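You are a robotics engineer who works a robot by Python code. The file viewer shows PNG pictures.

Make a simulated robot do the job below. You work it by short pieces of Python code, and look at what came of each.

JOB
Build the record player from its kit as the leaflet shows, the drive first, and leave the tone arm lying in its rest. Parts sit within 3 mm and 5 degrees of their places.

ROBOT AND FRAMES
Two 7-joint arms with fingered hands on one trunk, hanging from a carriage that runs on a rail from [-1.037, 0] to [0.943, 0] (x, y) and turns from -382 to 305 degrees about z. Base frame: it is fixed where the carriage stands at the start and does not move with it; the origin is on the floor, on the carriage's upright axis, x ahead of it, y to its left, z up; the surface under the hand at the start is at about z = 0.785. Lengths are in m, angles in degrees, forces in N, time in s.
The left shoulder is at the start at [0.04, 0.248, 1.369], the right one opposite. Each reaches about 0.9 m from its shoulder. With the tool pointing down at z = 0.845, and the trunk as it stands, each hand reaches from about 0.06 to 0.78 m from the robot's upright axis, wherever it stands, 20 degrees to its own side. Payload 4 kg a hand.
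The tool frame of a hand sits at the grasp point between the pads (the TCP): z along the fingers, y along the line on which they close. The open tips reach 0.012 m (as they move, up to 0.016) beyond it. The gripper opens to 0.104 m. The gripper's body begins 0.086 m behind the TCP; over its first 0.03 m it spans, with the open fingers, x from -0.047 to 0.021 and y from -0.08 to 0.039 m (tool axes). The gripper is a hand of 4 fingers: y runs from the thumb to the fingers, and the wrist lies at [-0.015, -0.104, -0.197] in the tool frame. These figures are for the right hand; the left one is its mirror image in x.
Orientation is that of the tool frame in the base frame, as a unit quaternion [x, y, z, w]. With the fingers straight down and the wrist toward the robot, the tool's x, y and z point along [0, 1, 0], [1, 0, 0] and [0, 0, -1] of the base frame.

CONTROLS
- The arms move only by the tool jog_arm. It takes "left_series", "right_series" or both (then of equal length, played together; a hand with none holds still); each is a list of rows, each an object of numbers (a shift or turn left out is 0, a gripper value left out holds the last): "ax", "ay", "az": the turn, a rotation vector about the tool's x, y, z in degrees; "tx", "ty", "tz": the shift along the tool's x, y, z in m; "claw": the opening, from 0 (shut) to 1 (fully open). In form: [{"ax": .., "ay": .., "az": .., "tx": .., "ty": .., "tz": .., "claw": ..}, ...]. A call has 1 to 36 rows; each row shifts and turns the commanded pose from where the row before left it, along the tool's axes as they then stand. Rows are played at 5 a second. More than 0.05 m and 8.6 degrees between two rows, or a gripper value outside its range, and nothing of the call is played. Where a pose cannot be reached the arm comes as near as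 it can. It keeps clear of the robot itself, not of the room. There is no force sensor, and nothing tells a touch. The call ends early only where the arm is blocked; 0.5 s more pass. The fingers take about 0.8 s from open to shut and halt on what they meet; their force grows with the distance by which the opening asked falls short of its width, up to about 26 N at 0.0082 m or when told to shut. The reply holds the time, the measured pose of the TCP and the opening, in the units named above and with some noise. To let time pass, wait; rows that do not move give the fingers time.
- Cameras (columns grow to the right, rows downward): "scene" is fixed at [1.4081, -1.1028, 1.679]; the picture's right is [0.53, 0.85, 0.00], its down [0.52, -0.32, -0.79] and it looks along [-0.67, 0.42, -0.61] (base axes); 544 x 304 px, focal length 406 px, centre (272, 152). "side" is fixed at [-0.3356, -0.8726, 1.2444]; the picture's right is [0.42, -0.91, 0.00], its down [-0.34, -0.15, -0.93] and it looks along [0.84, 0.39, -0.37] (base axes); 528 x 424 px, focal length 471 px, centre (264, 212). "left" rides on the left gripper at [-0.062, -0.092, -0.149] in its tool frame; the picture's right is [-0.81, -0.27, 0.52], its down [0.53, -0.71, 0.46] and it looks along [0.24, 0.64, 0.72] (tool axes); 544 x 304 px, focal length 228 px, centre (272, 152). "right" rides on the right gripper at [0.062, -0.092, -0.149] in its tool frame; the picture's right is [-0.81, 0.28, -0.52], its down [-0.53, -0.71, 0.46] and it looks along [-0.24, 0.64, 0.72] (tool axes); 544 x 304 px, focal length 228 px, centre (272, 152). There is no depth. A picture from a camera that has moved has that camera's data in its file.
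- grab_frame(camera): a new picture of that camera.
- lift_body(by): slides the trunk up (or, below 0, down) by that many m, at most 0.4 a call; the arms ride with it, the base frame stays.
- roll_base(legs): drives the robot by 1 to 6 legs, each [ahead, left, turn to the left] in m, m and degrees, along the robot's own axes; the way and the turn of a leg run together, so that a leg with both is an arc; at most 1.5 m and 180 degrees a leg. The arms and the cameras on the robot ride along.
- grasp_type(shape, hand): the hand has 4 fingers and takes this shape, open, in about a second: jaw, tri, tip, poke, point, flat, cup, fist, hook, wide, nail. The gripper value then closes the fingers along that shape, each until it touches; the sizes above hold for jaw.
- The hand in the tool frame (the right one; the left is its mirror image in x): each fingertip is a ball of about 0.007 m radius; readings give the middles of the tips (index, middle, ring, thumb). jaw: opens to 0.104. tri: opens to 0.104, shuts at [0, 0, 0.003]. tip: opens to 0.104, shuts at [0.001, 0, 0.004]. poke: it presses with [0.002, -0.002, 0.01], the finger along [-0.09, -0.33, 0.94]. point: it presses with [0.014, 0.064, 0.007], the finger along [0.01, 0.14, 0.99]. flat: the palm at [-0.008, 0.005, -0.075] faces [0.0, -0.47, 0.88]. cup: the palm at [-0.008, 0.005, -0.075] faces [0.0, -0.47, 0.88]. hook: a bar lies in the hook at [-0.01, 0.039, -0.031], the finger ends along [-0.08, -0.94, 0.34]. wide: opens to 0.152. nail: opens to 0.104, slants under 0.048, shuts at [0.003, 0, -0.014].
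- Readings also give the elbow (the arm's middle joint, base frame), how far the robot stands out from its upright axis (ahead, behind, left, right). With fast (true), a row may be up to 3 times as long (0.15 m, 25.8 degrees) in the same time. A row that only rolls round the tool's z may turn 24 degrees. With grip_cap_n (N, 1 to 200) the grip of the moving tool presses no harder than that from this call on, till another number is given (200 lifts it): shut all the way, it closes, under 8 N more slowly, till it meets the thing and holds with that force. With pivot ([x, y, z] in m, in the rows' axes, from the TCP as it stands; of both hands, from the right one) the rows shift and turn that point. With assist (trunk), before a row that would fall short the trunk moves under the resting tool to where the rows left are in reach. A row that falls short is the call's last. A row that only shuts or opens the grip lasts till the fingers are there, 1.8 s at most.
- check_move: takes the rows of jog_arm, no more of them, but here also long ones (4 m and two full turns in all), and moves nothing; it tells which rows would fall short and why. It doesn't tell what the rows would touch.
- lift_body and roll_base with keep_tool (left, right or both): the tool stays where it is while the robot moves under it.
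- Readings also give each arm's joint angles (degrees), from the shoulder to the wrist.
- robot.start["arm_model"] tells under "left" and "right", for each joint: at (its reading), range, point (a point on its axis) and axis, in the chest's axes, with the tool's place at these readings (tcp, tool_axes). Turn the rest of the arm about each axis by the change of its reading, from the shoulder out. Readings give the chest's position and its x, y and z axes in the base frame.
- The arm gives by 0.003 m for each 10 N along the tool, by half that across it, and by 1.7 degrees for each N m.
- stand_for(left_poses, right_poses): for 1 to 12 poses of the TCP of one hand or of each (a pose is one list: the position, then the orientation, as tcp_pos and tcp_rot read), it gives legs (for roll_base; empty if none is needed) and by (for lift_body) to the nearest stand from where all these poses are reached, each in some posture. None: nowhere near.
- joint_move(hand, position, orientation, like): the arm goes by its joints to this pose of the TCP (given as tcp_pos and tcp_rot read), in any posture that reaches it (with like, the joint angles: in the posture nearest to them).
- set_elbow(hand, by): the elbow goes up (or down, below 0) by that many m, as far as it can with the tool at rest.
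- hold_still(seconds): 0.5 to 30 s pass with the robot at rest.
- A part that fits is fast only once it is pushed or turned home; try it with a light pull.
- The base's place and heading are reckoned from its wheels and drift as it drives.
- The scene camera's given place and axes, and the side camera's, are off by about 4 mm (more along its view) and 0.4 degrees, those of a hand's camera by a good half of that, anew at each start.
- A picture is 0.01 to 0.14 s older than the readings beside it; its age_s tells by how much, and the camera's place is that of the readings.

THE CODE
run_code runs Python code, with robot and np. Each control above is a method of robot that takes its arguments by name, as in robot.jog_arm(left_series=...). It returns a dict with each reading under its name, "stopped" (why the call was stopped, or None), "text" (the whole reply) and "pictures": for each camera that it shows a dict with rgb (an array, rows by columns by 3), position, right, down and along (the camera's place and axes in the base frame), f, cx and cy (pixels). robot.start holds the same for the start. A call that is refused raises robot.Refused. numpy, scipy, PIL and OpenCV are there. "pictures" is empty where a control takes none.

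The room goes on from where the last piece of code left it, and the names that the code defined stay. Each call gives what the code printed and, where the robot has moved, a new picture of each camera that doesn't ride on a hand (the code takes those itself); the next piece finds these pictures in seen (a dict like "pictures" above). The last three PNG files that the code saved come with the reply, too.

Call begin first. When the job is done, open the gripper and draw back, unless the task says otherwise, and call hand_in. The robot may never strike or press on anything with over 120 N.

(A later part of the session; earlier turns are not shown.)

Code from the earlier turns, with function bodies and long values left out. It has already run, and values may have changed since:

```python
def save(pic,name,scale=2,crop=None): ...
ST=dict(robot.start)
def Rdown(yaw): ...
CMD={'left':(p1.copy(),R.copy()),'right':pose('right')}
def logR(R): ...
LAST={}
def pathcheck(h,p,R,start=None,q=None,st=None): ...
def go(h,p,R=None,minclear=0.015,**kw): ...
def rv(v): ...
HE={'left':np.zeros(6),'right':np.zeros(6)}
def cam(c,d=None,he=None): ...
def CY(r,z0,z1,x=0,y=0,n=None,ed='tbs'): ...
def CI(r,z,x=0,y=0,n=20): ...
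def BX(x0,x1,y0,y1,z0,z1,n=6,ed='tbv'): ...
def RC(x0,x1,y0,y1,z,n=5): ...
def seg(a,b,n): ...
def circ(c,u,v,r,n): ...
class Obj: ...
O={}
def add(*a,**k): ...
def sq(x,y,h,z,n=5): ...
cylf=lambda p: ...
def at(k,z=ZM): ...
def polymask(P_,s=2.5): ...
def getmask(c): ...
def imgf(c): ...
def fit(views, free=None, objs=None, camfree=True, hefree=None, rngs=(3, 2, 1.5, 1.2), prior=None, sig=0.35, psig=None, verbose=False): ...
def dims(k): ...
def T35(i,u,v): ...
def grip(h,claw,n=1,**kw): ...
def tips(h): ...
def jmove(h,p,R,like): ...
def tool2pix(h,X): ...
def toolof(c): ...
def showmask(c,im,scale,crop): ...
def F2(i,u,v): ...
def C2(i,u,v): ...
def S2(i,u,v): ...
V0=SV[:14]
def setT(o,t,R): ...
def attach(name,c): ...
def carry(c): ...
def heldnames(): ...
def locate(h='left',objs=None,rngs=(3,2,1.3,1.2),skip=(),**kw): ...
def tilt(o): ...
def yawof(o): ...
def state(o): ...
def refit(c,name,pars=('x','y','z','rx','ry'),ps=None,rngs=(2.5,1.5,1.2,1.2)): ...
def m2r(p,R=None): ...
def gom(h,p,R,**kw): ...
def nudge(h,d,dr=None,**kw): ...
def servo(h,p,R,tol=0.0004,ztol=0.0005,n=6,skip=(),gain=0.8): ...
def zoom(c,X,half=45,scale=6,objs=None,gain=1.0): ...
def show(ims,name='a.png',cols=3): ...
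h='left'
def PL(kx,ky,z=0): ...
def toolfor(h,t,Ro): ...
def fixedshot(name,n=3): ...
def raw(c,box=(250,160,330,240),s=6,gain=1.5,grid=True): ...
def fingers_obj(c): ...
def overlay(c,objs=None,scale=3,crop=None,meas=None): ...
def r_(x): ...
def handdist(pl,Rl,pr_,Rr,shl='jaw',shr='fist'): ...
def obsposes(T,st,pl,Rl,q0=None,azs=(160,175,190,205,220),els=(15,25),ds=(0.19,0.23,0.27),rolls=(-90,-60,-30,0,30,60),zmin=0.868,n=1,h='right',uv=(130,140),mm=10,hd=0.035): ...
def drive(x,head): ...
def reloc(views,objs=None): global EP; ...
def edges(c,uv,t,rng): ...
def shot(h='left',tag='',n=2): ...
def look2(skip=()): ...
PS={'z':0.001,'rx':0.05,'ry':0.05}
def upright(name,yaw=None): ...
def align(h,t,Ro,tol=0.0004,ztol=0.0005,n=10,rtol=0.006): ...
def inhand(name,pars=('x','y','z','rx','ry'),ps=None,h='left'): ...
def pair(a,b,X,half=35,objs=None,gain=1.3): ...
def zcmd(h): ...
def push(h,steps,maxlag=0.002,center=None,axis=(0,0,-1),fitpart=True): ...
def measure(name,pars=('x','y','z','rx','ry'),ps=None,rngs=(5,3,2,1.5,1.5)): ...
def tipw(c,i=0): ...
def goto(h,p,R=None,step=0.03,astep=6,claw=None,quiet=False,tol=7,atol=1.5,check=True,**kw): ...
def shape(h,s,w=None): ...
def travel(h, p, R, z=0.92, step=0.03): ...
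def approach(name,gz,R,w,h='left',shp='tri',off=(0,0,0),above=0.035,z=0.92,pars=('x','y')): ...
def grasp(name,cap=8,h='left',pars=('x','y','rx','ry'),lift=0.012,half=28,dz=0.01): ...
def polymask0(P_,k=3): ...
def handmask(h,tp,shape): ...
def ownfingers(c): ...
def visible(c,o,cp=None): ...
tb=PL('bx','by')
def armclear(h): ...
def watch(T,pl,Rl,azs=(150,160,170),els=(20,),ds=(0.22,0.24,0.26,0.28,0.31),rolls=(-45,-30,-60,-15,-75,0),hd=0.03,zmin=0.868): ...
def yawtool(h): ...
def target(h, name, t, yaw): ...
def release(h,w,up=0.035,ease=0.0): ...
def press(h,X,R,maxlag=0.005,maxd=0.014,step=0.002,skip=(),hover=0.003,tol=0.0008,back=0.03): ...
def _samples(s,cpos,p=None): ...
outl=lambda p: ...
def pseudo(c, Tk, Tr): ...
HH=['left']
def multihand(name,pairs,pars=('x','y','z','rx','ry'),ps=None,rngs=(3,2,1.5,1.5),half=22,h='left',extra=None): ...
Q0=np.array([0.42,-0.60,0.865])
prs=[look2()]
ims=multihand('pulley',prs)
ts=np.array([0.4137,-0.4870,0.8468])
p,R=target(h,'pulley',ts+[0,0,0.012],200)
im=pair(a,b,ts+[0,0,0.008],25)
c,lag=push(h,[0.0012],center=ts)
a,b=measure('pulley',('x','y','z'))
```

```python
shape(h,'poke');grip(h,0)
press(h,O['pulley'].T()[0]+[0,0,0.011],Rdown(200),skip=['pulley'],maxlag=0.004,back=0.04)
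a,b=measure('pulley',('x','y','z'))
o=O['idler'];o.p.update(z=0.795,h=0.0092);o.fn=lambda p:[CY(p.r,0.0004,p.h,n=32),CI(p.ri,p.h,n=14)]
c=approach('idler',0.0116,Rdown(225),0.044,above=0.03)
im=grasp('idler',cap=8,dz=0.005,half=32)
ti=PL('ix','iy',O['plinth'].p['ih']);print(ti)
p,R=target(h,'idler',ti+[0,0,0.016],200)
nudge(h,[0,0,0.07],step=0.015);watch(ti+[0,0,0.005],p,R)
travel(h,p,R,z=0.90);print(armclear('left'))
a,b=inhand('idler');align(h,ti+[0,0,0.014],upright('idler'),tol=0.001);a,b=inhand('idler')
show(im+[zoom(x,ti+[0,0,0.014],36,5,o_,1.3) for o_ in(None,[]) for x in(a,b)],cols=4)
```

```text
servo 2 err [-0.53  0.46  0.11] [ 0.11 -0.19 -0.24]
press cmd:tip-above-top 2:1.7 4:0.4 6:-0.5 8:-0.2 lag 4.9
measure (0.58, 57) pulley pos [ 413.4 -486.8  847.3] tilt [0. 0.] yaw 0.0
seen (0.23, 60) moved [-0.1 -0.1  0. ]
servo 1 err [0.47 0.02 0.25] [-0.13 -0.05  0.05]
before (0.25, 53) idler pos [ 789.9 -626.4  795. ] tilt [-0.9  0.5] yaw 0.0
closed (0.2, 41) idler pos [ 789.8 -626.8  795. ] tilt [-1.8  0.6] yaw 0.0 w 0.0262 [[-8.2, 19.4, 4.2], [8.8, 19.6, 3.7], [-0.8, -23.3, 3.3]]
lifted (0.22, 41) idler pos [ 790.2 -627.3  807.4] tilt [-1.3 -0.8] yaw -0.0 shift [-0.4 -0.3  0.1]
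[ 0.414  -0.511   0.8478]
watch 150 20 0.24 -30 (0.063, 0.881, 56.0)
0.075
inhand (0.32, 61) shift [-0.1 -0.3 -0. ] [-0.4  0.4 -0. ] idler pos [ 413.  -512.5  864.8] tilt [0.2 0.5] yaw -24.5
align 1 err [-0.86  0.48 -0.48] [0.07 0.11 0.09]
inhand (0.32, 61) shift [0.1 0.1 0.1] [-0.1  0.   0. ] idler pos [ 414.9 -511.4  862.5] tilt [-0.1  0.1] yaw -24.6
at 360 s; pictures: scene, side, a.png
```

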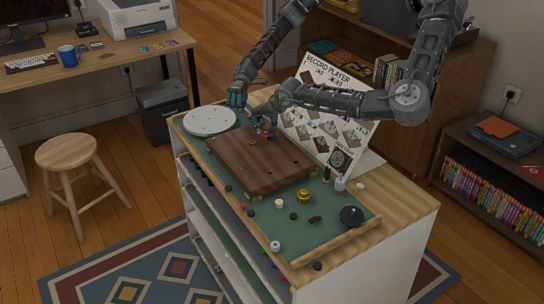

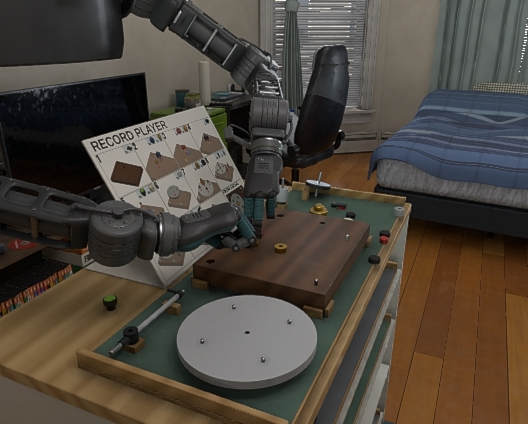

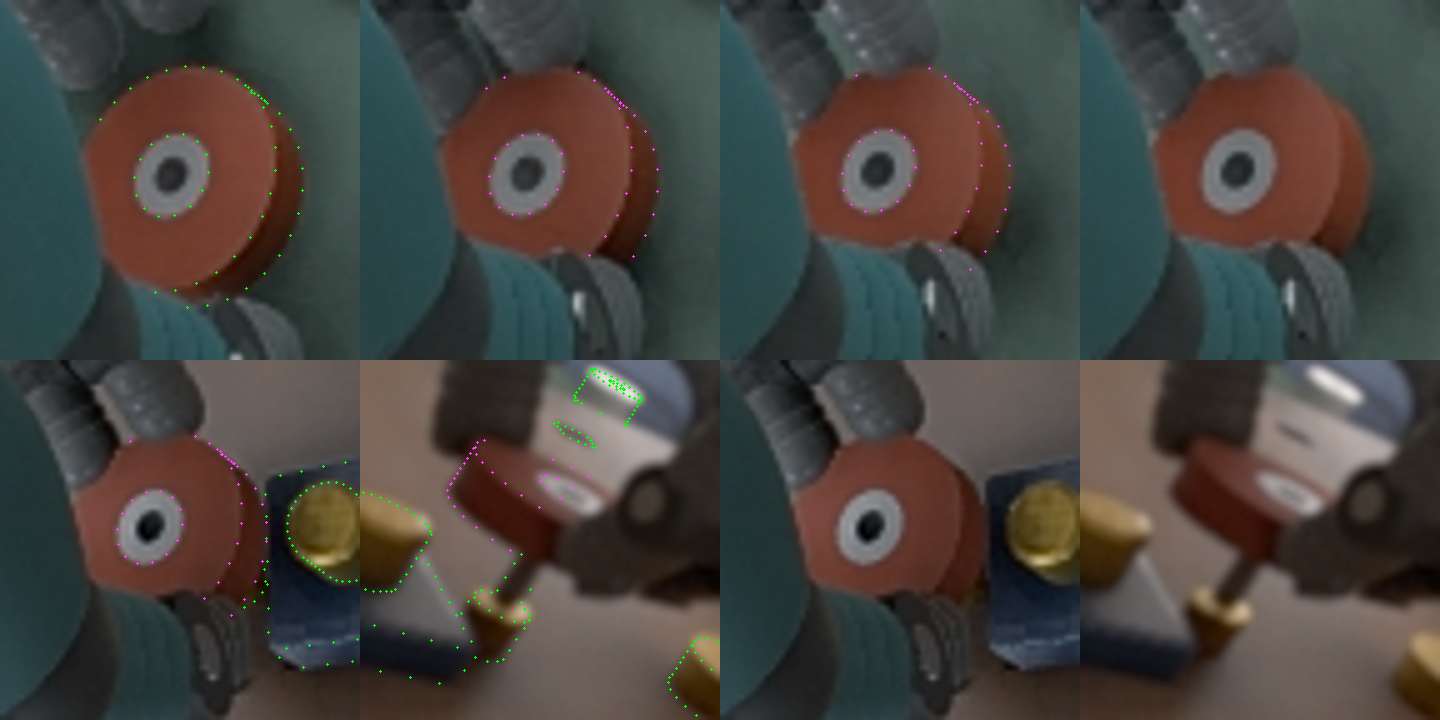

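```python
align(h,ti+[0,0,0.0118],upright('idler'),tol=0.00035)
c,lag=push(h,[0.003,0.003,0.003,0.002],center=ti,maxlag=0.0022)
a,b=look2();im=pair(a,b,ti+[0,0,0.005],35)
if O['idler'].T()[0][2]<0.853:
    release(h,0.044,up=0.04)
    setT(O['idler'],ti+[0,0,0.0003],np.eye(3));a,b=measure('idler');im+=pair(a,b,ti+[0,0,0.005],35)
show(im,cols=2)
```

```text
align 4 err [ 0.17 -0.26 -0.41] [ 0.19  0.07 -0.04]
  cmd 3.0 lag -0.9 [ 413.6 -511.5  856.1]  slip [ 0.  -0.1 -0.2] (0.25, 41)
  cmd 6.0 lag -1.5 [ 413.6 -511.6  852.5]  slip [0.1 0.1 0. ] (0.2, 38)
  cmd 9.0 lag -0.3 [ 413.6 -511.5  850.7]  slip [ 0.  -0.  -0.1] (0.38, 35)
  cmd 11.0 lag -0.6 [ 413.8 -510.8  848.5]  slip [ 0.  -0.1 -0.1] (0.24, 36)
measure (0.4, 101) idler pos [ 413.8 -510.7  847.9] tilt [-0.1 -0.3] yaw -0.0
at 367 s; pictures: scene, side, a.png
```

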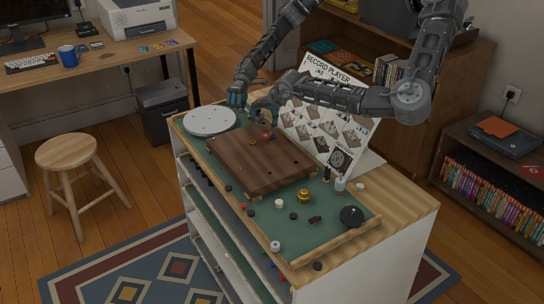

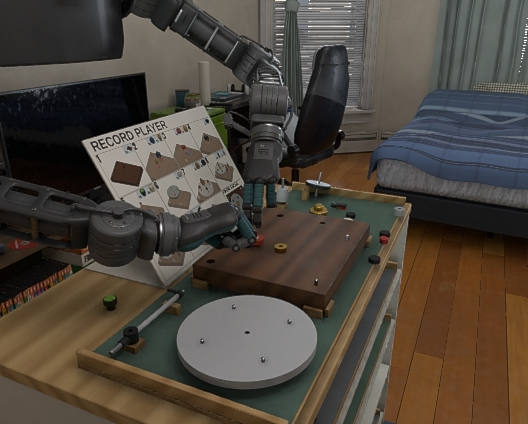

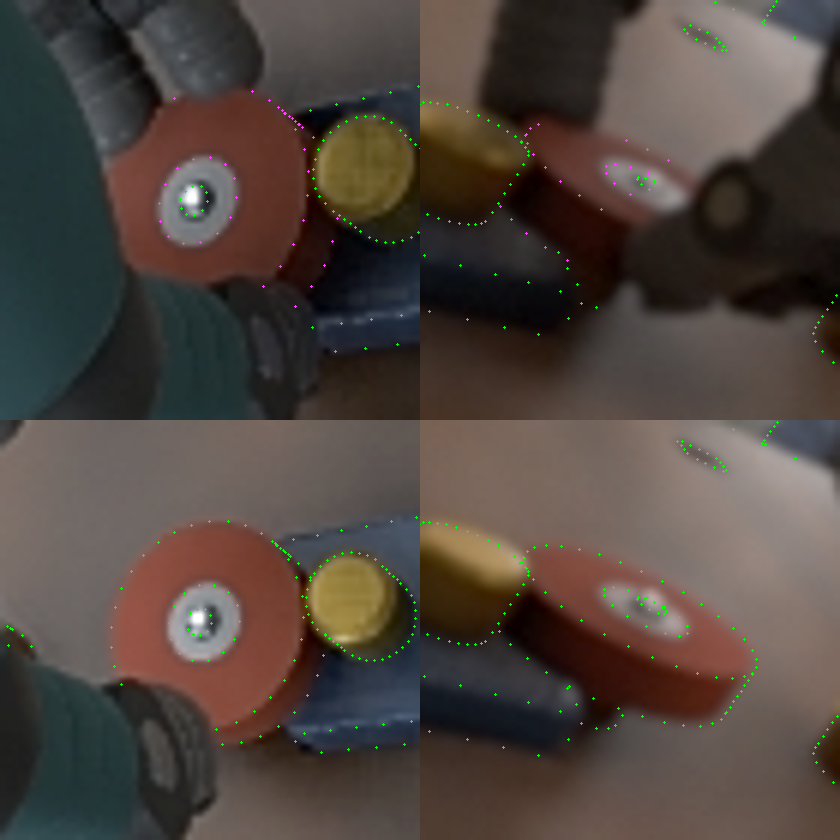

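```python
def pulltest(name,gz,R,w,cap=4,lift=0.003,h='left'):
    t=O[name].T()[0].copy();T0=O[name].T();g=t+[0,0,gz];shape(h,'tri',w);travel(h,g+[0,0,0.012],R,z=max(0.89,g[2]+0.03));nudge(h,[0,0,-0.012],step=0.005);servo(h,g,R,tol=0.0006,n=4)
    grip(h,0,grip_cap_n=cap);a,b=look2([name]);refit([a,b],name,('x','y','z'),{'z':0.002});z0=toolof(a)[0][2];p0=O[name].T()[0][2];im=pair(a,b,t+[0,0,gz-0.005],30)
    nudge(h,[0,0,lift],step=0.001,check=False);a,b=look2([name]);refit([a,b],name,('x','y','z'),{'z':0.003},rngs=(4,3,2,1.5));im+=pair(a,b,t+[0,0,gz-0.005],30)
    print('pull: hand rose %.1f part rose %.1f'%((toolof(a)[0][2]-z0)*1000,(O[name].T()[0][2]-p0)*1000),'w',ST[h+'_width'])
    nudge(h,[0,0,-lift],step=0.001,check=False);release(h,w);setT(O[name],*T0);return im
watch(tb+[0,0,0.012],tb+[0,0,0.012],Rdown(215))
im=pulltest('bearing',0.033,Rdown(215),0.036)
a,b=measure('bearing',('x','y','z'));show(im,cols=2)
```

```text
watch 150 20 0.24 -30 (0.083, 0.88, 51.9)
servo 1 err [ 0.2  -0.43  0.1 ] [-0.12  0.13  0.03]
pull: hand rose 2.7 part rose 0.0 w 0.0137
measure (0.37, 83) bearing pos [ 413.7 -563.1  819.4] tilt [0. 0.] yaw 0.0
at 378 s; pictures: scene, side, a.png
```

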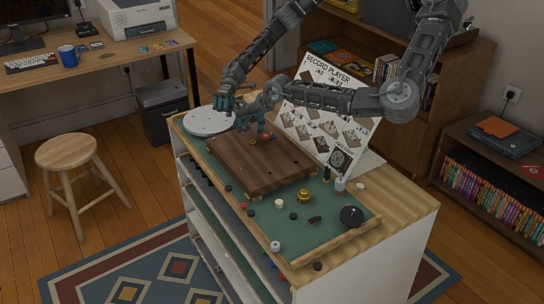

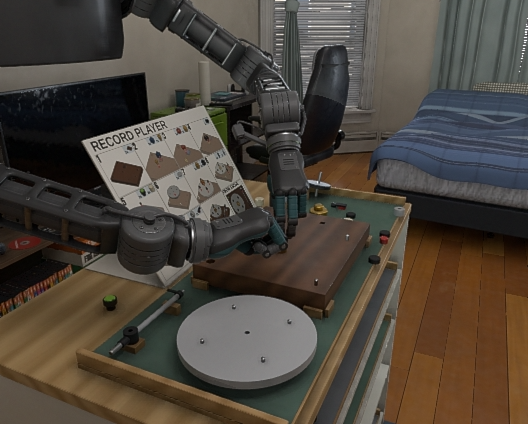

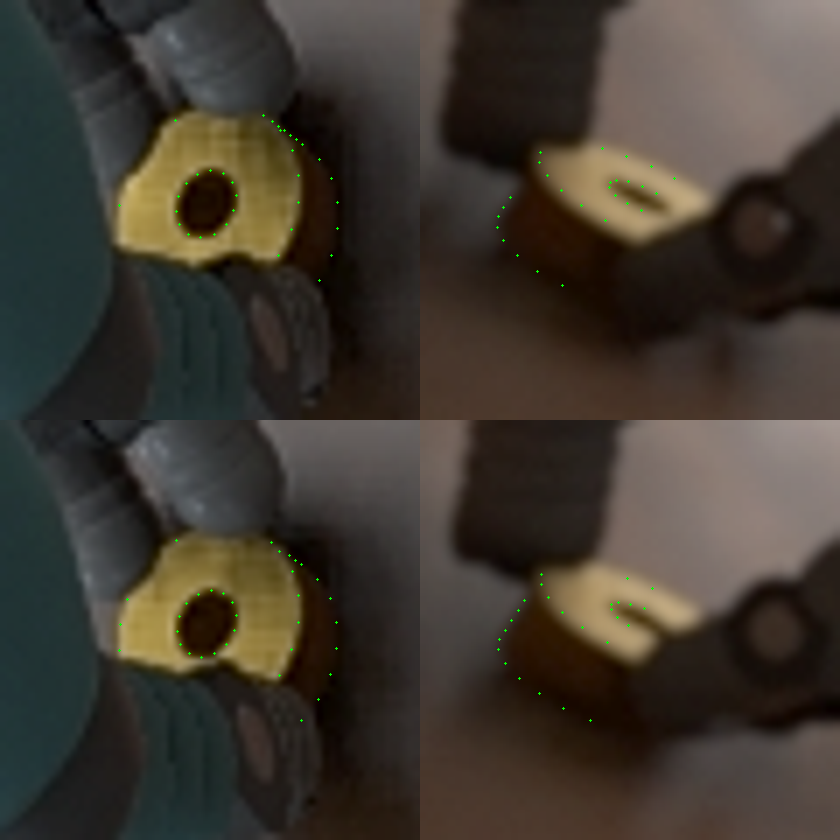

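```python
im=pulltest('idler',0.0098,Rdown(198),0.044,lift=0.0025)
a,b=measure('idler');show(im,cols=2)
```

```text
servo 2 err [0.34 0.24 0.32] [-0.2   0.26  0.21]
pull: hand rose 1.0 part rose 0.7 w 0.0252
measure (0.4, 101) idler pos [ 413.6 -511.3  847.9] tilt [-0.1  0.3] yaw 0.0
at 389 s; pictures: scene, side, a.png
```

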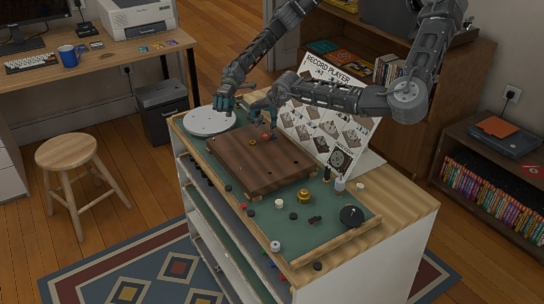

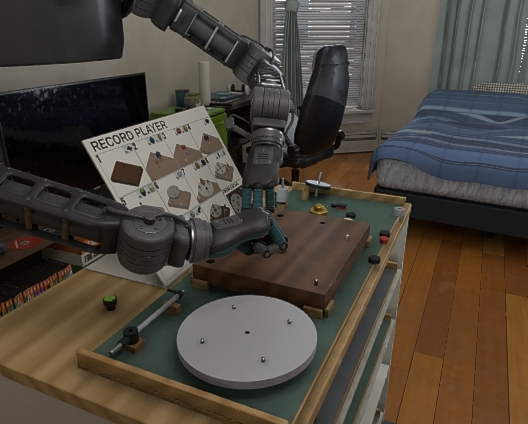

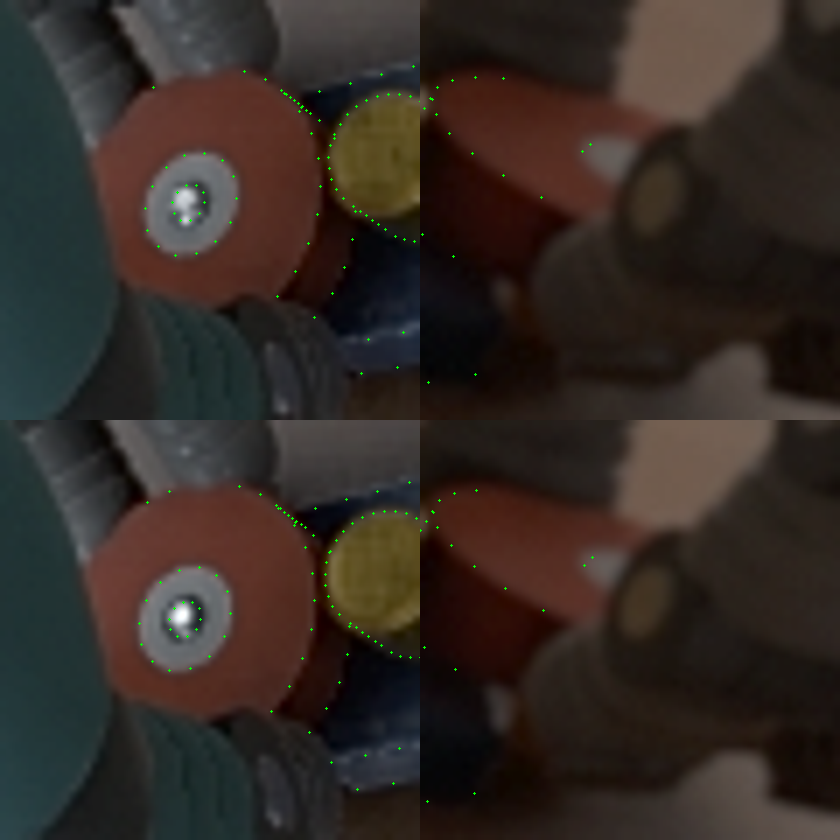

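```python
def heights(name,tag):
    a,b=look2([name]);setT(O[name],O[name].T()[0],np.eye(3) if name!='x' else None);r=refit([a,b],name,('x','y','z'),{'z':0.003},rngs=(5,3,2,1.5));print(tag,'hand z %.1f part'%(toolof(a)[0][2]*1000),np.round(O[name].T()[0]*1000,1),r,ST['left_width']);return a,b
g=O['idler'].T()[0]+[0,0,0.0098];R=Rdown(198)
travel(h,g+[0,0,0.012],R,z=0.89);nudge(h,[0,0,-0.012],step=0.005);servo(h,g,R,tol=0.0005,n=5)
grip(h,0,grip_cap_n=6);heights('idler','gripped')
for d in(0.002,0.002,0.001):
    nudge(h,[0,0,d],step=0.001,check=False);a,b=heights('idler','up')
im=pair(a,b,ti+[0,0,0.005],30)
for d in(0.003,0.002,0.002,0.002):
    nudge(h,[0,0,-d],step=0.001,check=False);a,b=heights('idler','down')
for d in(0.004,0.002,0.002):
    nudge(h,[0,0,d],step=0.001,check=False);a,b=heights('idler','up')
show(im+pair(a,b,ti+[0,0,0.005],30),cols=2)
```

```text
servo 2 err [-0.46  0.    0.38] [ 0.12 -0.04  0.11]
gripped hand z 857.4 part [ 413.3 -511.3  848.2] (0.39, 54) 0.026
up hand z 859.4 part [ 413.3 -511.3  849.6] (0.37, 54) 0.0245
up hand z 861.2 part [ 413.3 -511.1  851.6] (0.35, 53) 0.0244
up hand z 862.4 part [ 413.4 -511.1  852.7] (0.4, 54) 0.0242
down hand z 861.0 part [ 413.4 -511.4  852. ] (0.32, 53) 0.0244
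down hand z 858.2 part [ 413.4 -511.4  849.4] (0.36, 54) 0.0244
down hand z 856.4 part [ 413.3 -511.2  847.9] (0.34, 54) 0.0244
down hand z 855.9 part [ 413.1 -511.1  848. ] (0.32, 53) 0.0245
up hand z 857.4 part [ 413.2 -511.1  848. ] (0.35, 53) 0.0244
up hand z 859.1 part [ 413.3 -510.9  850.1] (0.4, 54) 0.0244
up hand z 861.3 part [ 413.4 -511.4  851.7] (0.35, 53) 0.0244
at 403 s; pictures: scene, side, a.png
```

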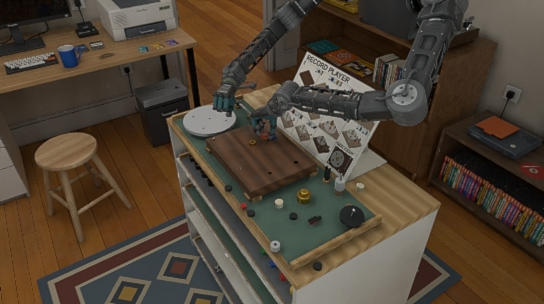

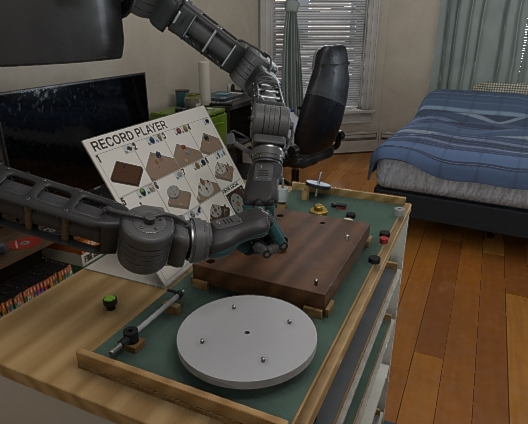

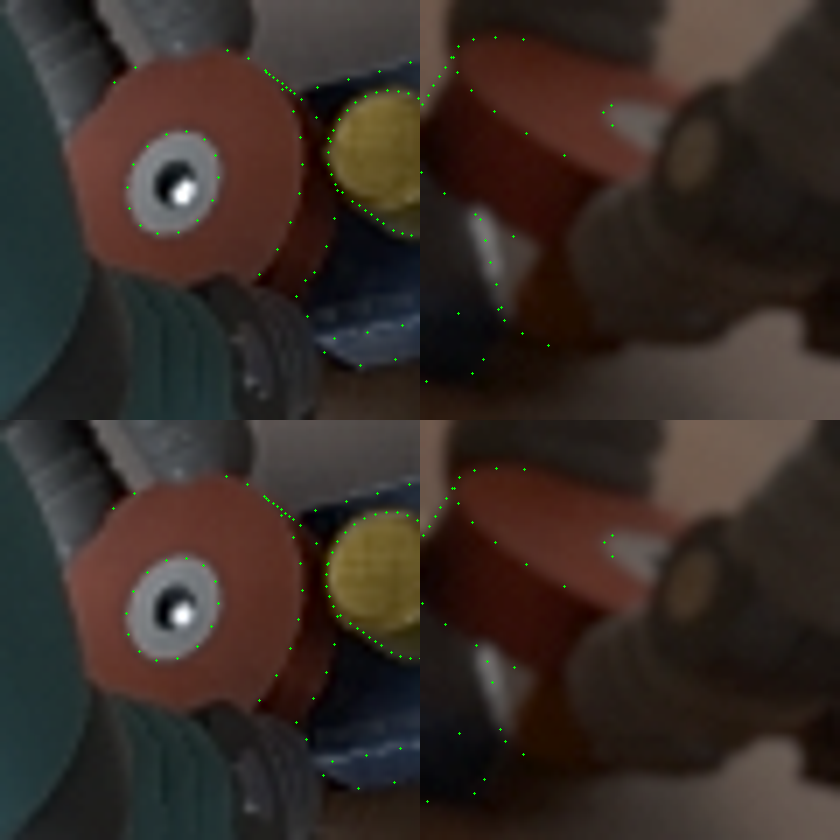

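```python
grip(h,0,grip_cap_n=16)
for d in(0.004,0.003,0.002,0.002):
    nudge(h,[0,0,-d],step=0.001,check=False);a,b=heights('idler','down')
grip(h,0,grip_cap_n=5)
for d in(0.005,0.003,0.002):
    nudge(h,[0,0,d],step=0.001,check=False);a,b=heights('idler','up')
show(pair(a,b,ti+[0,0,0.005],30),cols=2)
```

```text
down hand z 857.9 part [ 413.3 -511.3  848.4] (0.38, 49) 0.0225
down hand z 856.2 part [ 413.2 -511.3  847.8] (0.28, 50) 0.0228
down hand z 855.9 part [ 413.2 -511.3  847.8] (0.39, 53) 0.0228
down hand z 855.9 part [ 413.4 -511.3  847.9] (0.32, 52) 0.0229
up hand z 856.7 part [ 413.5 -511.1  848. ] (0.22, 52) 0.0235
up hand z 858.4 part [ 413.3 -511.1  849.2] (0.29, 53) 0.0236
up hand z 859.2 part [ 413.4 -511.2  849.8] (0.26, 53) 0.0237
at 411 s; pictures: scene, side, a.png
```

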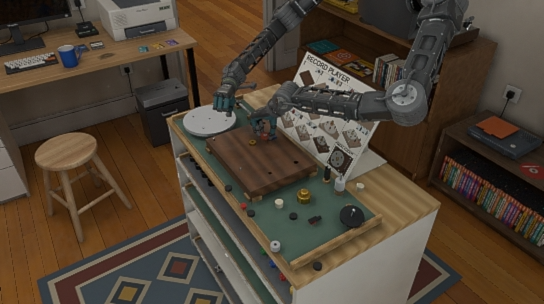

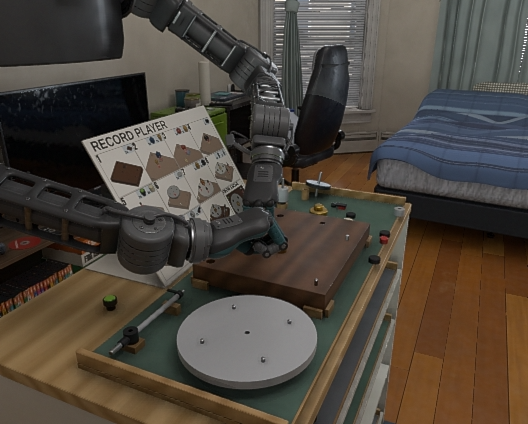

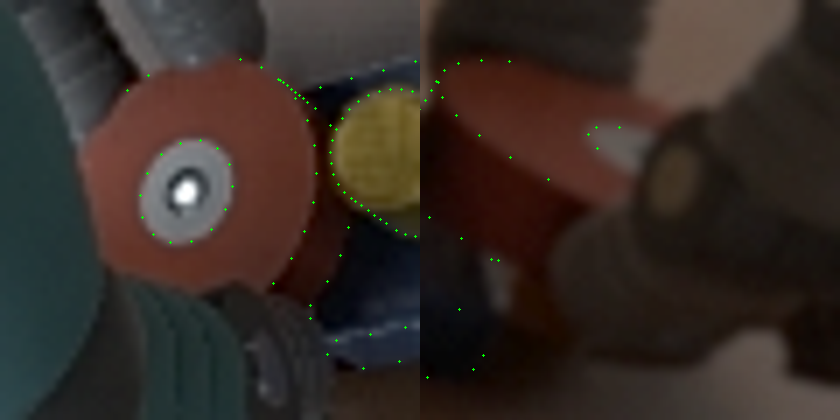

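```python
nudge(h,[0.0003,0.0008,-0.002],step=0.001,check=False);heights('idler','down')
release(h,0.044,up=0.04);a,b=measure('idler')
o=O['sub'];t,Rs=o.T();print(state('sub'),o.p)
shape(h,'tri',0.085)
vs=[]
for p_,y_ in[((0.80,-0.53,0.93),250),((0.81,-0.52,0.91),200)]:
    travel(h,p_,Rdown(y_),z=0.93);vs.append(locate(h,skip=['sub']))
T0=o.T();print(refit(vs+V0[:7],'sub',('x','y','z','rx','ry','r','h','r2','h2'),{'z':0.002,'r':0.001,'h':0.001,'r2':.0005,'h2':.001}),state('sub'),o.p)
show([zoom(c,t,60,4,None,1.3) for c in vs])
```

```text
down hand z 858.9 part [ 413.3 -511.2  849.6] (0.26, 52) 0.0237
measure (0.35, 102) idler pos [ 413.6 -511.   848. ] tilt [-0.   0.4] yaw 0.0
sub pos [ 852.  -492.3  832.3] tilt [11.3 -6.2] yaw 0.6 {'x': np.float64(0.8519795245859552), 'y': np.float64(-0.49229619092293697), 'z': np.float64(0.8322841425383546), 'rx': np.float64(0.10929901962338184), 'ry': np.float64(0.19941147906288606), 'rz': np.float64(0.0), 'r0': 0.0035, 'h0': 0.04, 'r': np.float64(0.03482896573755784), 'h': np.float64(0.008937934914015911), 'r2': np.float64(0.003405434451059703), 'h2': np.float64(0.0301803417118593)}
(0.35, 665) sub pos [ 852.  -492.3  832.2] tilt [11.4 -6.2] yaw 0.6 {'x': np.float64(0.8520034504690416), 'y': np.float64(-0.49228408630417075), 'z': np.float64(0.8322313073815679), 'rx': np.float64(0.00018514034118059078), 'ry': np.float64(0.0011477616769063866), 'rz': 0.0, 'r0': 0.0035, 'h0': 0.04, 'r': np.float64(0.03482563717702173), 'h': np.float64(0.008768013675792774), 'r2': np.float64(0.0034036307130157336), 'h2': np.float64(0.03034040679865523)}
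at 423 s; pictures: scene, side, a.png
```

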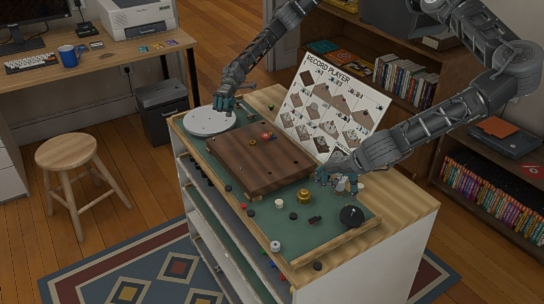

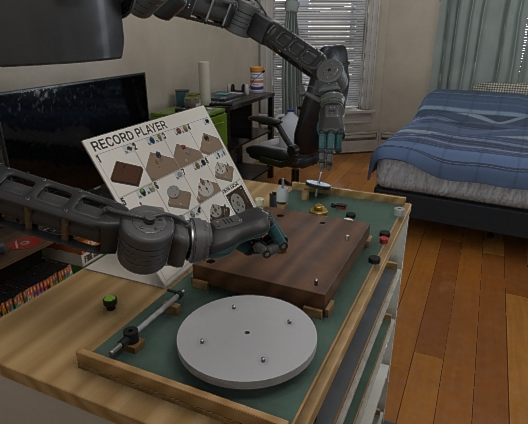

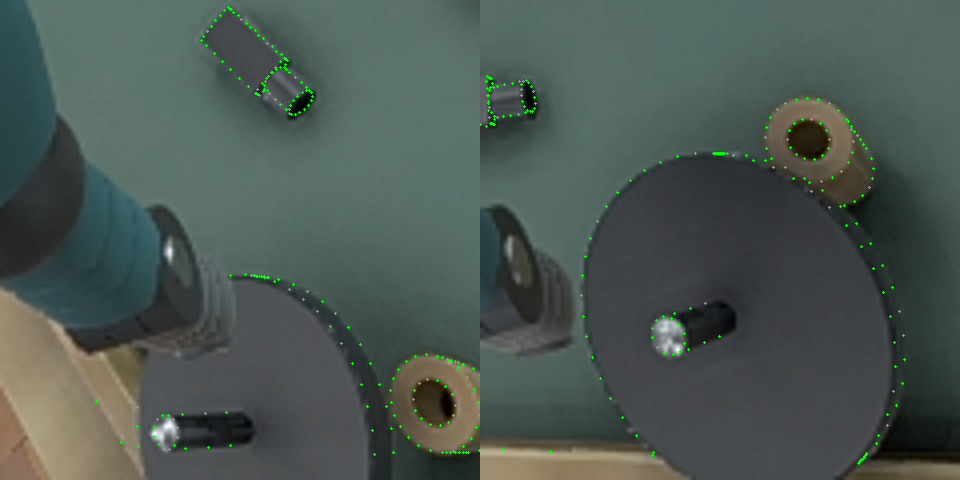

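```python
o.p['h0']=0.0378
t,Rs=o.T();ax=Rs[:,2];Q=rv(np.cross([0,0,1],ax)/np.linalg.norm(np.cross([0,0,1],ax))*np.arccos(ax[2]))
R=Q@Rdown(241.5);g=t-ax*0.0012
print(pathcheck(h,g+ax*0.05,R))
shape(h,'tri',0.086)
travel(h,g+ax*0.055,R,z=0.93);servo(h,g+ax*0.055,R,tol=0.001,ztol=0.001)
nudge(h,-ax*0.055,step=0.007);c=servo(h,g,R,tol=0.0005);print(c['fit'].get('sub'),tips(h))
save(zoom(c,t,60,5,None,1.3),'a.png',1)
```

```text
(0.194, 0.859, 27.2, array([  5.,  89., -44.,  93., 137., -24., -51.]))
servo 1 err [ 0.36 -0.47  0.28] [-0.22 -0.19 -0.05]
servo 3 err [ 0.08  0.   -0.12] [-0.19 -0.11 -0.01]
(0.34, 50) [[-0.0094  0.0502  0.0039]
 [ 0.008   0.0498  0.0041]
 [ 0.0254 -0.0075 -0.056 ]
 [ 0.     -0.0517  0.0025]]
at 431 s; pictures: scene, side, a.png
```

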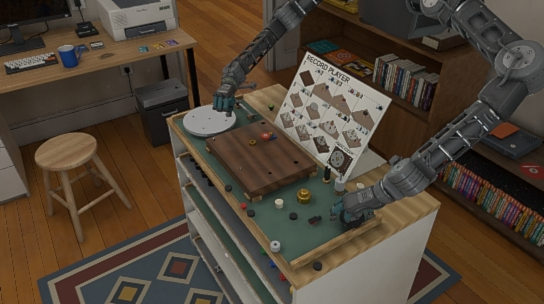

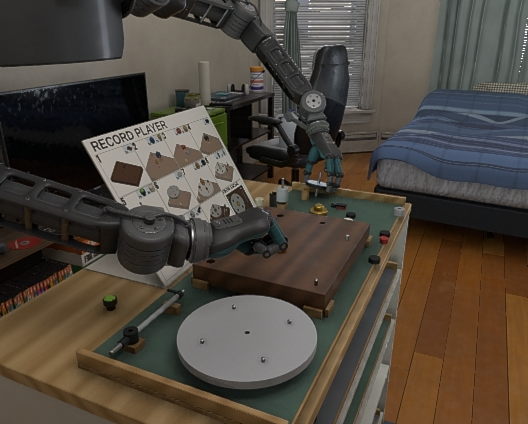

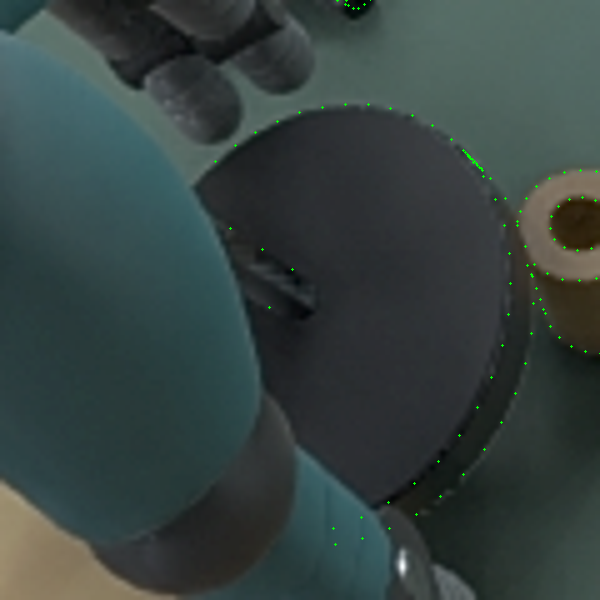

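```python
im=grasp('sub',cap=10,dz=0.0,half=50,pars=('x','y','rx','ry'),lift=0.015)
nudge(h,[0,0,0.08],step=0.012)
tsub=tb+[0,0,0.0103+0.0088]
p,R=target(h,'sub',tsub+[0,0,0.036],222)
watch(tb+[0,0,0.03],p,R,els=(14,18))
travel(h,p,R,z=0.93,step=0.025);print(armclear('left'))
ROBJ=['plinth','bearing','idler']
a,b=inhand('sub');
show(im+[zoom(x,tb+[0,0,0.04],60,3,o_,1.3) for o_ in(None,[]) for x in(a,b)],cols=4)
```

```text
before (0.32, 50) sub pos [ 852.1 -492.3  832.2] tilt [11.  -6.7] yaw 0.7
closed (0.39, 43) sub pos [ 852.8 -490.6  832.2] tilt [13.2 -8.6] yaw 1.2 w 0.0656 [[-9.4, 38.6, 4.2], [9.2, 37.4, 4.0], [-0.3, -42.2, 3.0]]
lifted (0.33, 45) sub pos [ 853.  -490.3  846.7] tilt [11.6 -6. ] yaw 0.6 shift [-0.3 -0.2  0. ]
watch 150 14 0.22 -30 (0.099, 0.879, 47.1)
0.071
inhand (0.4, 87) shift [0.2 0.4 0.4] [-1.7  0.1 -0. ] sub pos [ 413.5 -564.1  896.7] tilt [0.2 1.5] yaw -19.6
at 443 s; pictures: scene, side, a.png
```

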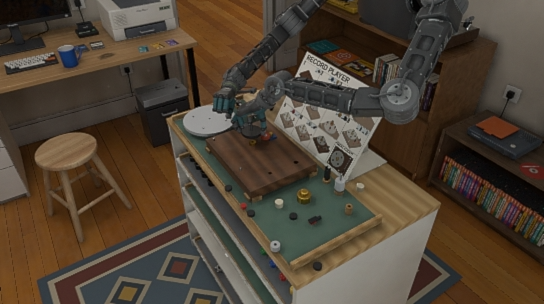

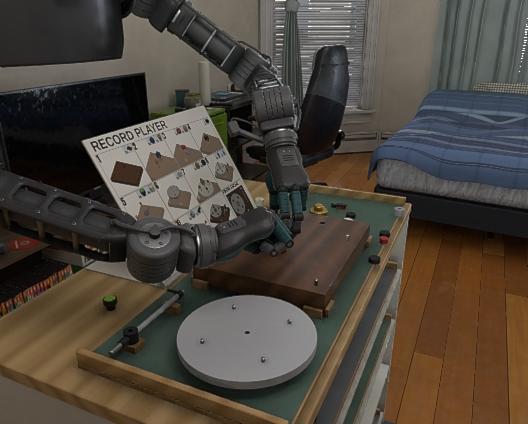

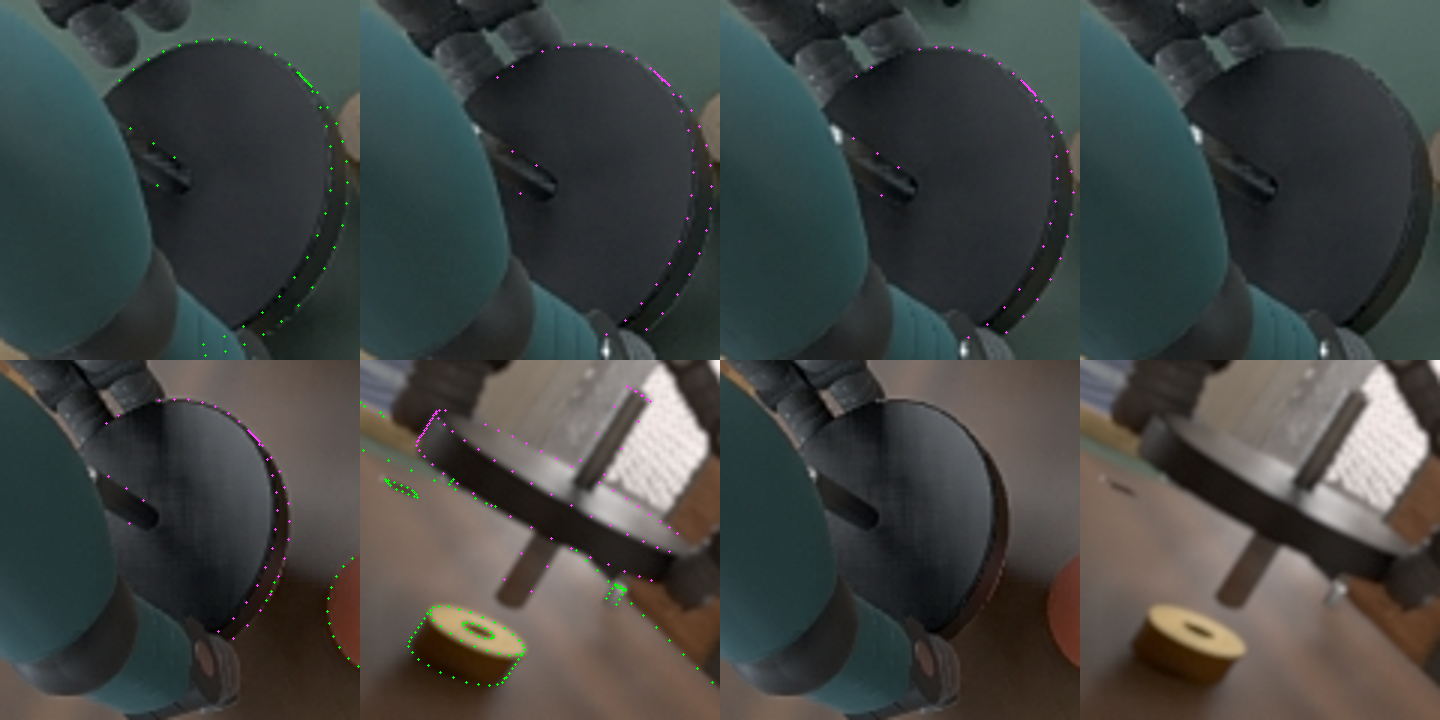

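```python
O['sub'].fn=lambda p:[CY(p.r0,-p.h0,-p.h,n=32,ed='s'),CY(p.r0,-p.h0,-p.h0+0.001,n=9,ed='B'),CY(p.r,-p.h,0,n=48),CY(p.r2,0,p.h2,n=24,ed='s'),CY(p.r2,p.h2-0.001,p.h2,n=9,ed='T')]
prs=[]
for y_ in(245,192,222):
    p,R=target(h,'sub',tsub+[0,0,0.038],y_);gom(h,p,R,quiet=True);prs.append(look2());print(armclear('left'),handdist(*CMD['left'],*CMD['right']))
ims=multihand('sub',prs,extra=('h0','r0'),half=55,ps=dict(PS,h0=0.002,r0=0.0005));print(O['sub'].p['h0'],O['sub'].p['r0']);show(ims,cols=4)
```

```text
0.044 0.04838094715611961
0.081 0.01707805849276582
0.071 0.030435234761397617
multi (0.48, 200) shift [-0.1 -0.4 -0.2] [ 0.2 -0.   0. ] sub pos [ 413.3 -563.9  896.2] tilt [-0.  -0.3] yaw -19.3 sd [0.05 0.04 0.05 1.49 1.52 0.12 0.06]
0.03698916714385602 0.0036152602210792906
at 449 s; pictures: scene, side, a.png
```

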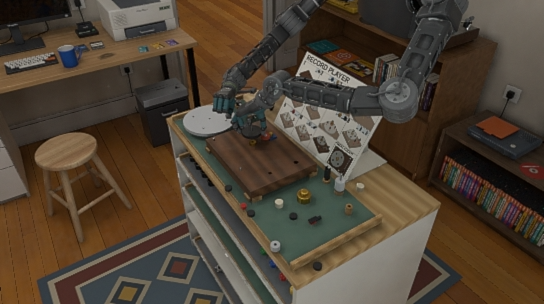

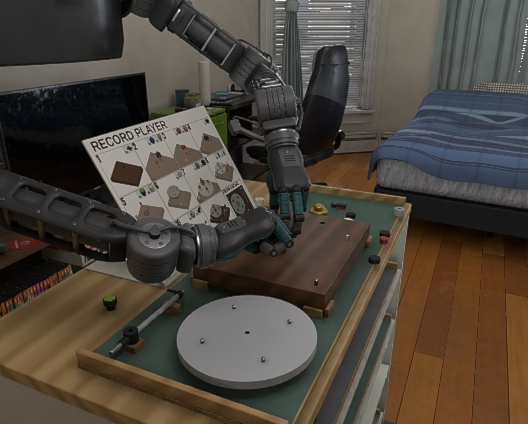

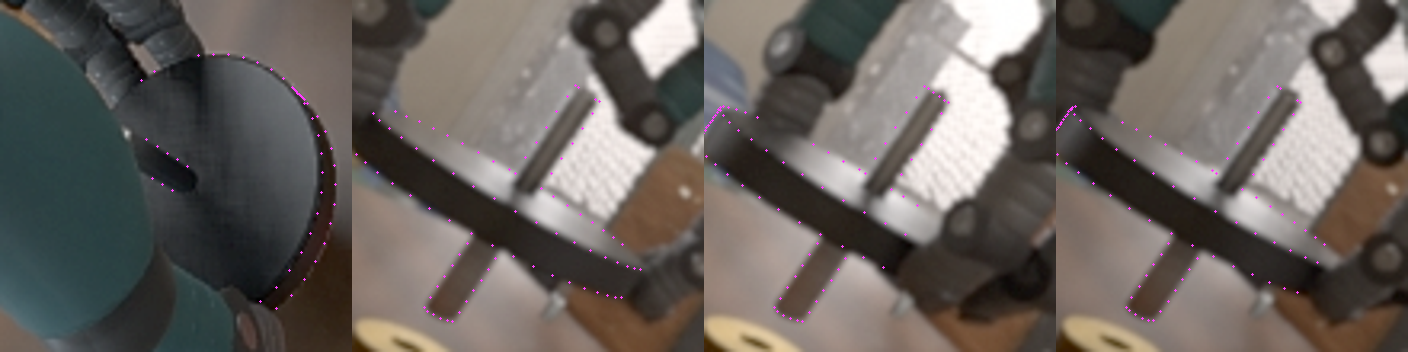

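```python
tb2=np.array([0.4137,-0.5632,0.8493])
align(h,tb2+[0,0,0.0385],upright('sub'),tol=0.0003,rtol=0.004)
c,lag=push(h,[0.003,0.003,0.004,0.005],center=tb2,maxlag=0.0022)
a,b=look2();show(pair(a,b,tb2+[0,0,0.015],55),cols=2)
```

```text
align 10 err [-0.07  0.03  0.02] [-0.03 -0.06 -0.11]
  cmd 3.0 lag -0.2 [ 414.  -563.7  884.6]  slip [-0.5  0.2 -0.9] (0.32, 44)
  cmd 6.0 lag -0.4 [ 414.1 -563.9  881.4]  slip [-0.5  0.2 -0.7] (0.31, 43)
  cmd 10.0 lag -0.4 [ 413.3 -563.1  877.4]  slip [-0.1 -0.3 -1.3] (0.34, 45)
  cmd 15.0 lag 0.4 [ 412.7 -562.5  873.3]  slip [-0.3 -0.8 -1.4] (0.36, 48)
at 456 s; pictures: scene, side, a.png
```

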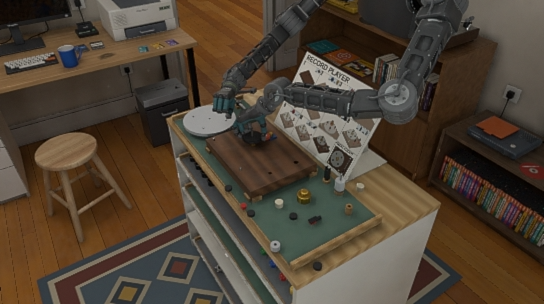

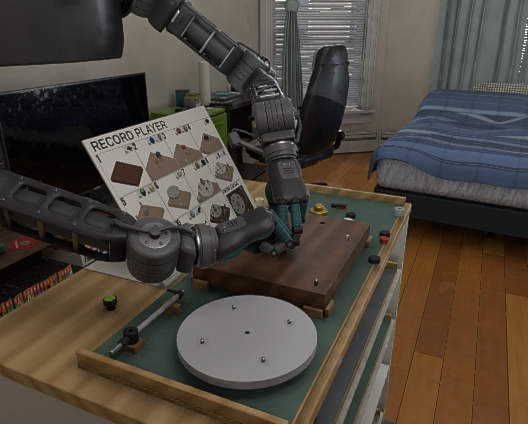

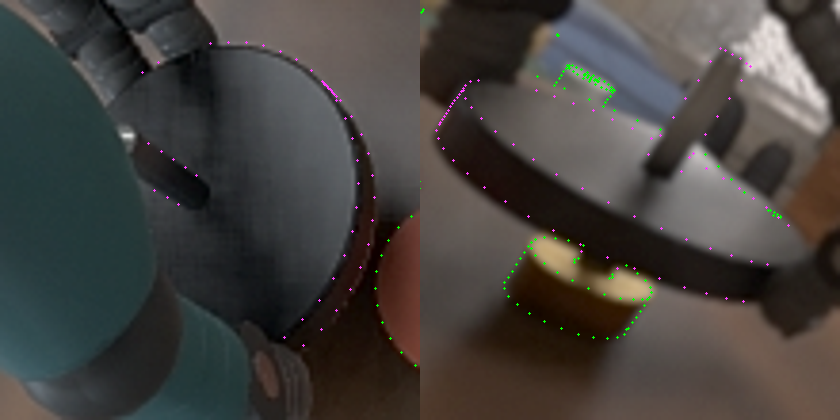

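```python
c,lag=push(h,[0.004,0.002,0.002,0.002,0.002,0.002],center=tb2+[0,-0.0005,0],maxlag=0.002)
a,b=look2();show(pair(a,b,tb2+[0,0.02,0.005],60),cols=2)
```

```text
cmd 4.0 lag -0.8 [ 413.9 -563.4  868.5]  slip [-0.6 -0.1  0.1] (0.39, 46)
  cmd 6.0 lag -0.4 [ 413.9 -563.3  866.9]  slip [-0.5 -0.3 -0.2] (0.41, 46)
  cmd 8.0 lag -1.1 [ 413.9 -563.9  864.1]  slip [-0.2  0.4 -0.2] (0.22, 40)
  cmd 10.0 lag -1.3 [ 413.6 -563.7  862. ]  slip [-0.3  0.2 -0.6] (0.32, 42)
  cmd 12.0 lag -1.5 [ 413.4 -563.7  859.8]  slip [-0.4 -0.2  0.9] (0.41, 44)
  cmd 14.0 lag 0.4 [ 413.4 -563.6  859.7]  slip [ 0.   0.1 -0.3] (0.18, 37)
at 460 s; pictures: scene, side, a.png
```

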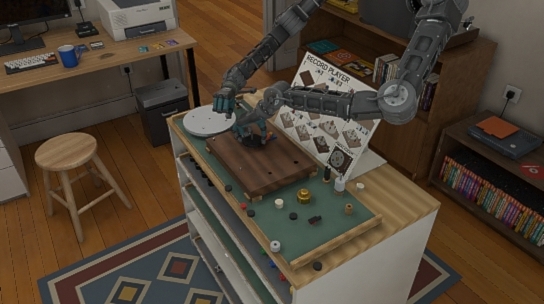

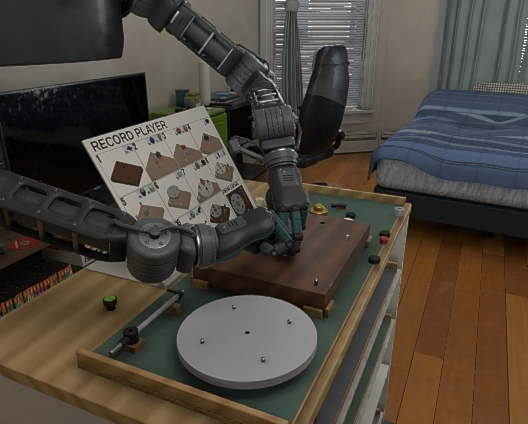

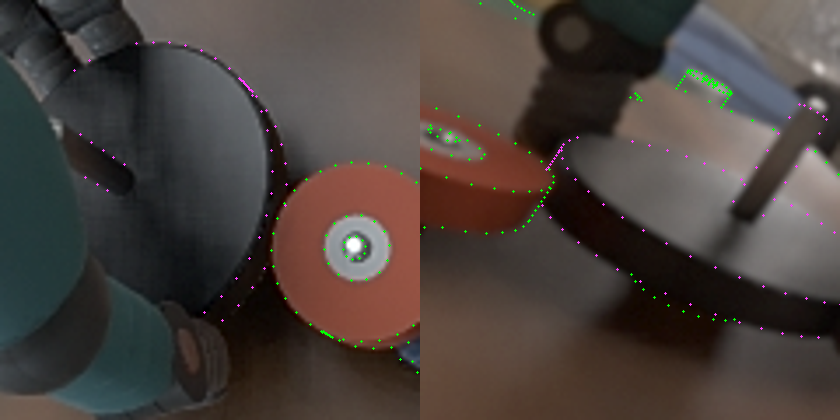

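```python
c,lag=push(h,[0.002,0.002],maxlag=0.003)
release(h,0.084,up=0.05,ease=lag+0.0015)
a,b=measure('sub',ps={'z':0.002})
show(pair(a,b,tb2+[0,0.02,0.005],60),cols=2)
```

```text
cmd 2.0 lag 1.6 [ 413.2 -563.7  859.3]  slip [ 0.1 -0.   0.1] (0.25, 39)
  cmd 4.0 lag 3.2 [ 413.  -563.7  859. ]  slip [ 0.1 -0.2  0.6] (0.36, 39)
  blocked
measure (0.53, 134) sub pos [ 413.8 -563.2  860.2] tilt [ 0.1 -0.1] yaw -19.3
at 464 s; pictures: scene, side, a.png
```

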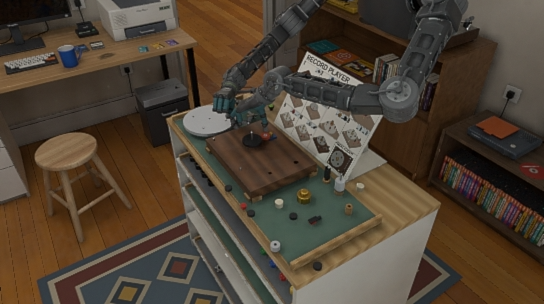

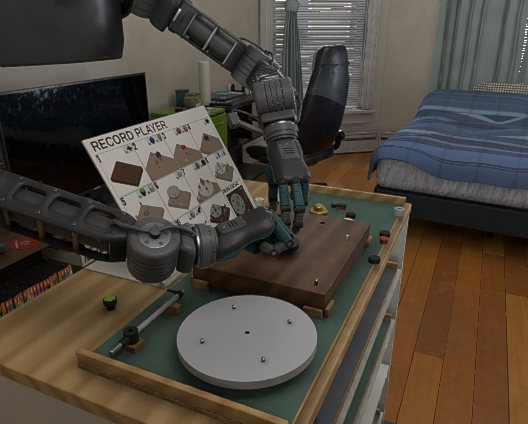

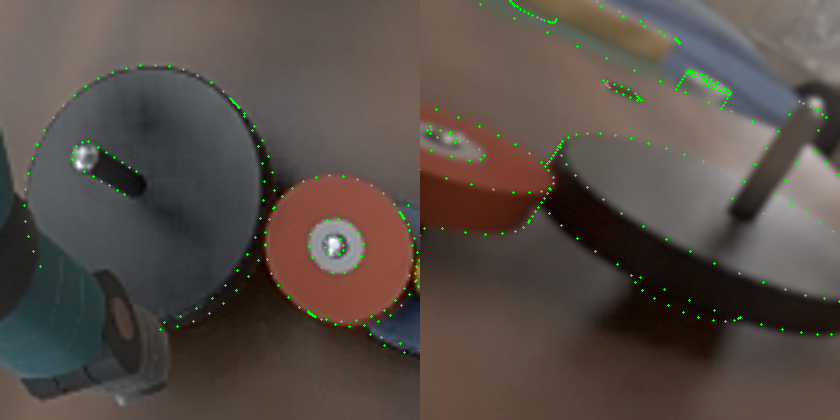

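```python
setT(O['sub'],[0.4138,-0.5632,0.8602],np.eye(3));ROBJ=['plinth','sub','idler','pulley']
def fetch(name,gz,yaw,w,t,pyaw,hover,cap=8,half=30,z=0.925,wkw={}):
    approach(name,gz,Rdown(yaw),w,z=z)
    im=grasp(name,cap=cap,dz=O[name].p['h']/2,half=half)
    go(h,[*CMD[h][0][:2],z],step=0.015,quiet=True)
    p,R=target(h,name,t+[0,0,hover+0.004],pyaw);watch(t+[0,0,hover],p,R,**wkw)
    travel(h,p,R,z=z);print('arm',armclear('left'),armclear('right'))
    a,b=inhand(name);align(h,t+[0,0,hover+0.002],upright(name),tol=0.001);a,b=inhand(name)
    show(im+[zoom(x,t+[0,0,hover+0.003],half,180/half,o_,1.3) for o_ in(None,[]) for x in(a,b)],cols=4)
tpB=PL('cx','cy');tpA=PL('ax','ay');print(tpA,tpB)
fetch('knobA',0.0145,245,0.036,tpB,245,0.0113)
```

```text
[ 0.322  -0.665   0.8393] [ 0.5139 -0.6652  0.839 ]
seen (0.17, 35) moved [ 0.1 -0.1  0. ]
servo 5 err [-0.37 -0.29  0.44] [-0.1  -0.05  0.03]
before (0.18, 37) knobA pos [ 677.  -624.3  795. ] tilt [-0.   1.1] yaw 0.0
closed (0.17, 22) knobA pos [ 677.4 -623.8  795. ] tilt [0.2 2.2] yaw -0.0 w 0.0192 [[-9.1, 14.5, 4.2], [8.4, 14.1, 4.3], [-0.6, -17.9, 1.8]]
lifted (0.13, 18) knobA pos [ 675.9 -623.5  808.1] tilt [1.4 2.4] yaw 0.0 shift [-0.5 -0.1  0. ]
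watch 150 20 0.24 -45 (0.033, 0.886, 20.9)
arm 0.08 0.032
inhand (0.19, 36) shift [-0.3  0.6  1.6] [-1.7  0.3 -0. ] knobA pos [ 513.3 -666.1  856.7] tilt [-0.1  1.6] yaw 0.2
align 2 err [ 0.09 -0.64 -0.09] [-0.24 -0.19  0.16]
inhand (0.35, 36) shift [-0.1  0.2 -0.1] [1.7 0.6 0. ] knobA pos [ 513.7 -664.3  852.3] tilt [ 0.8 -1.9] yaw 0.1
at 486 s; pictures: scene, side, a.png
```

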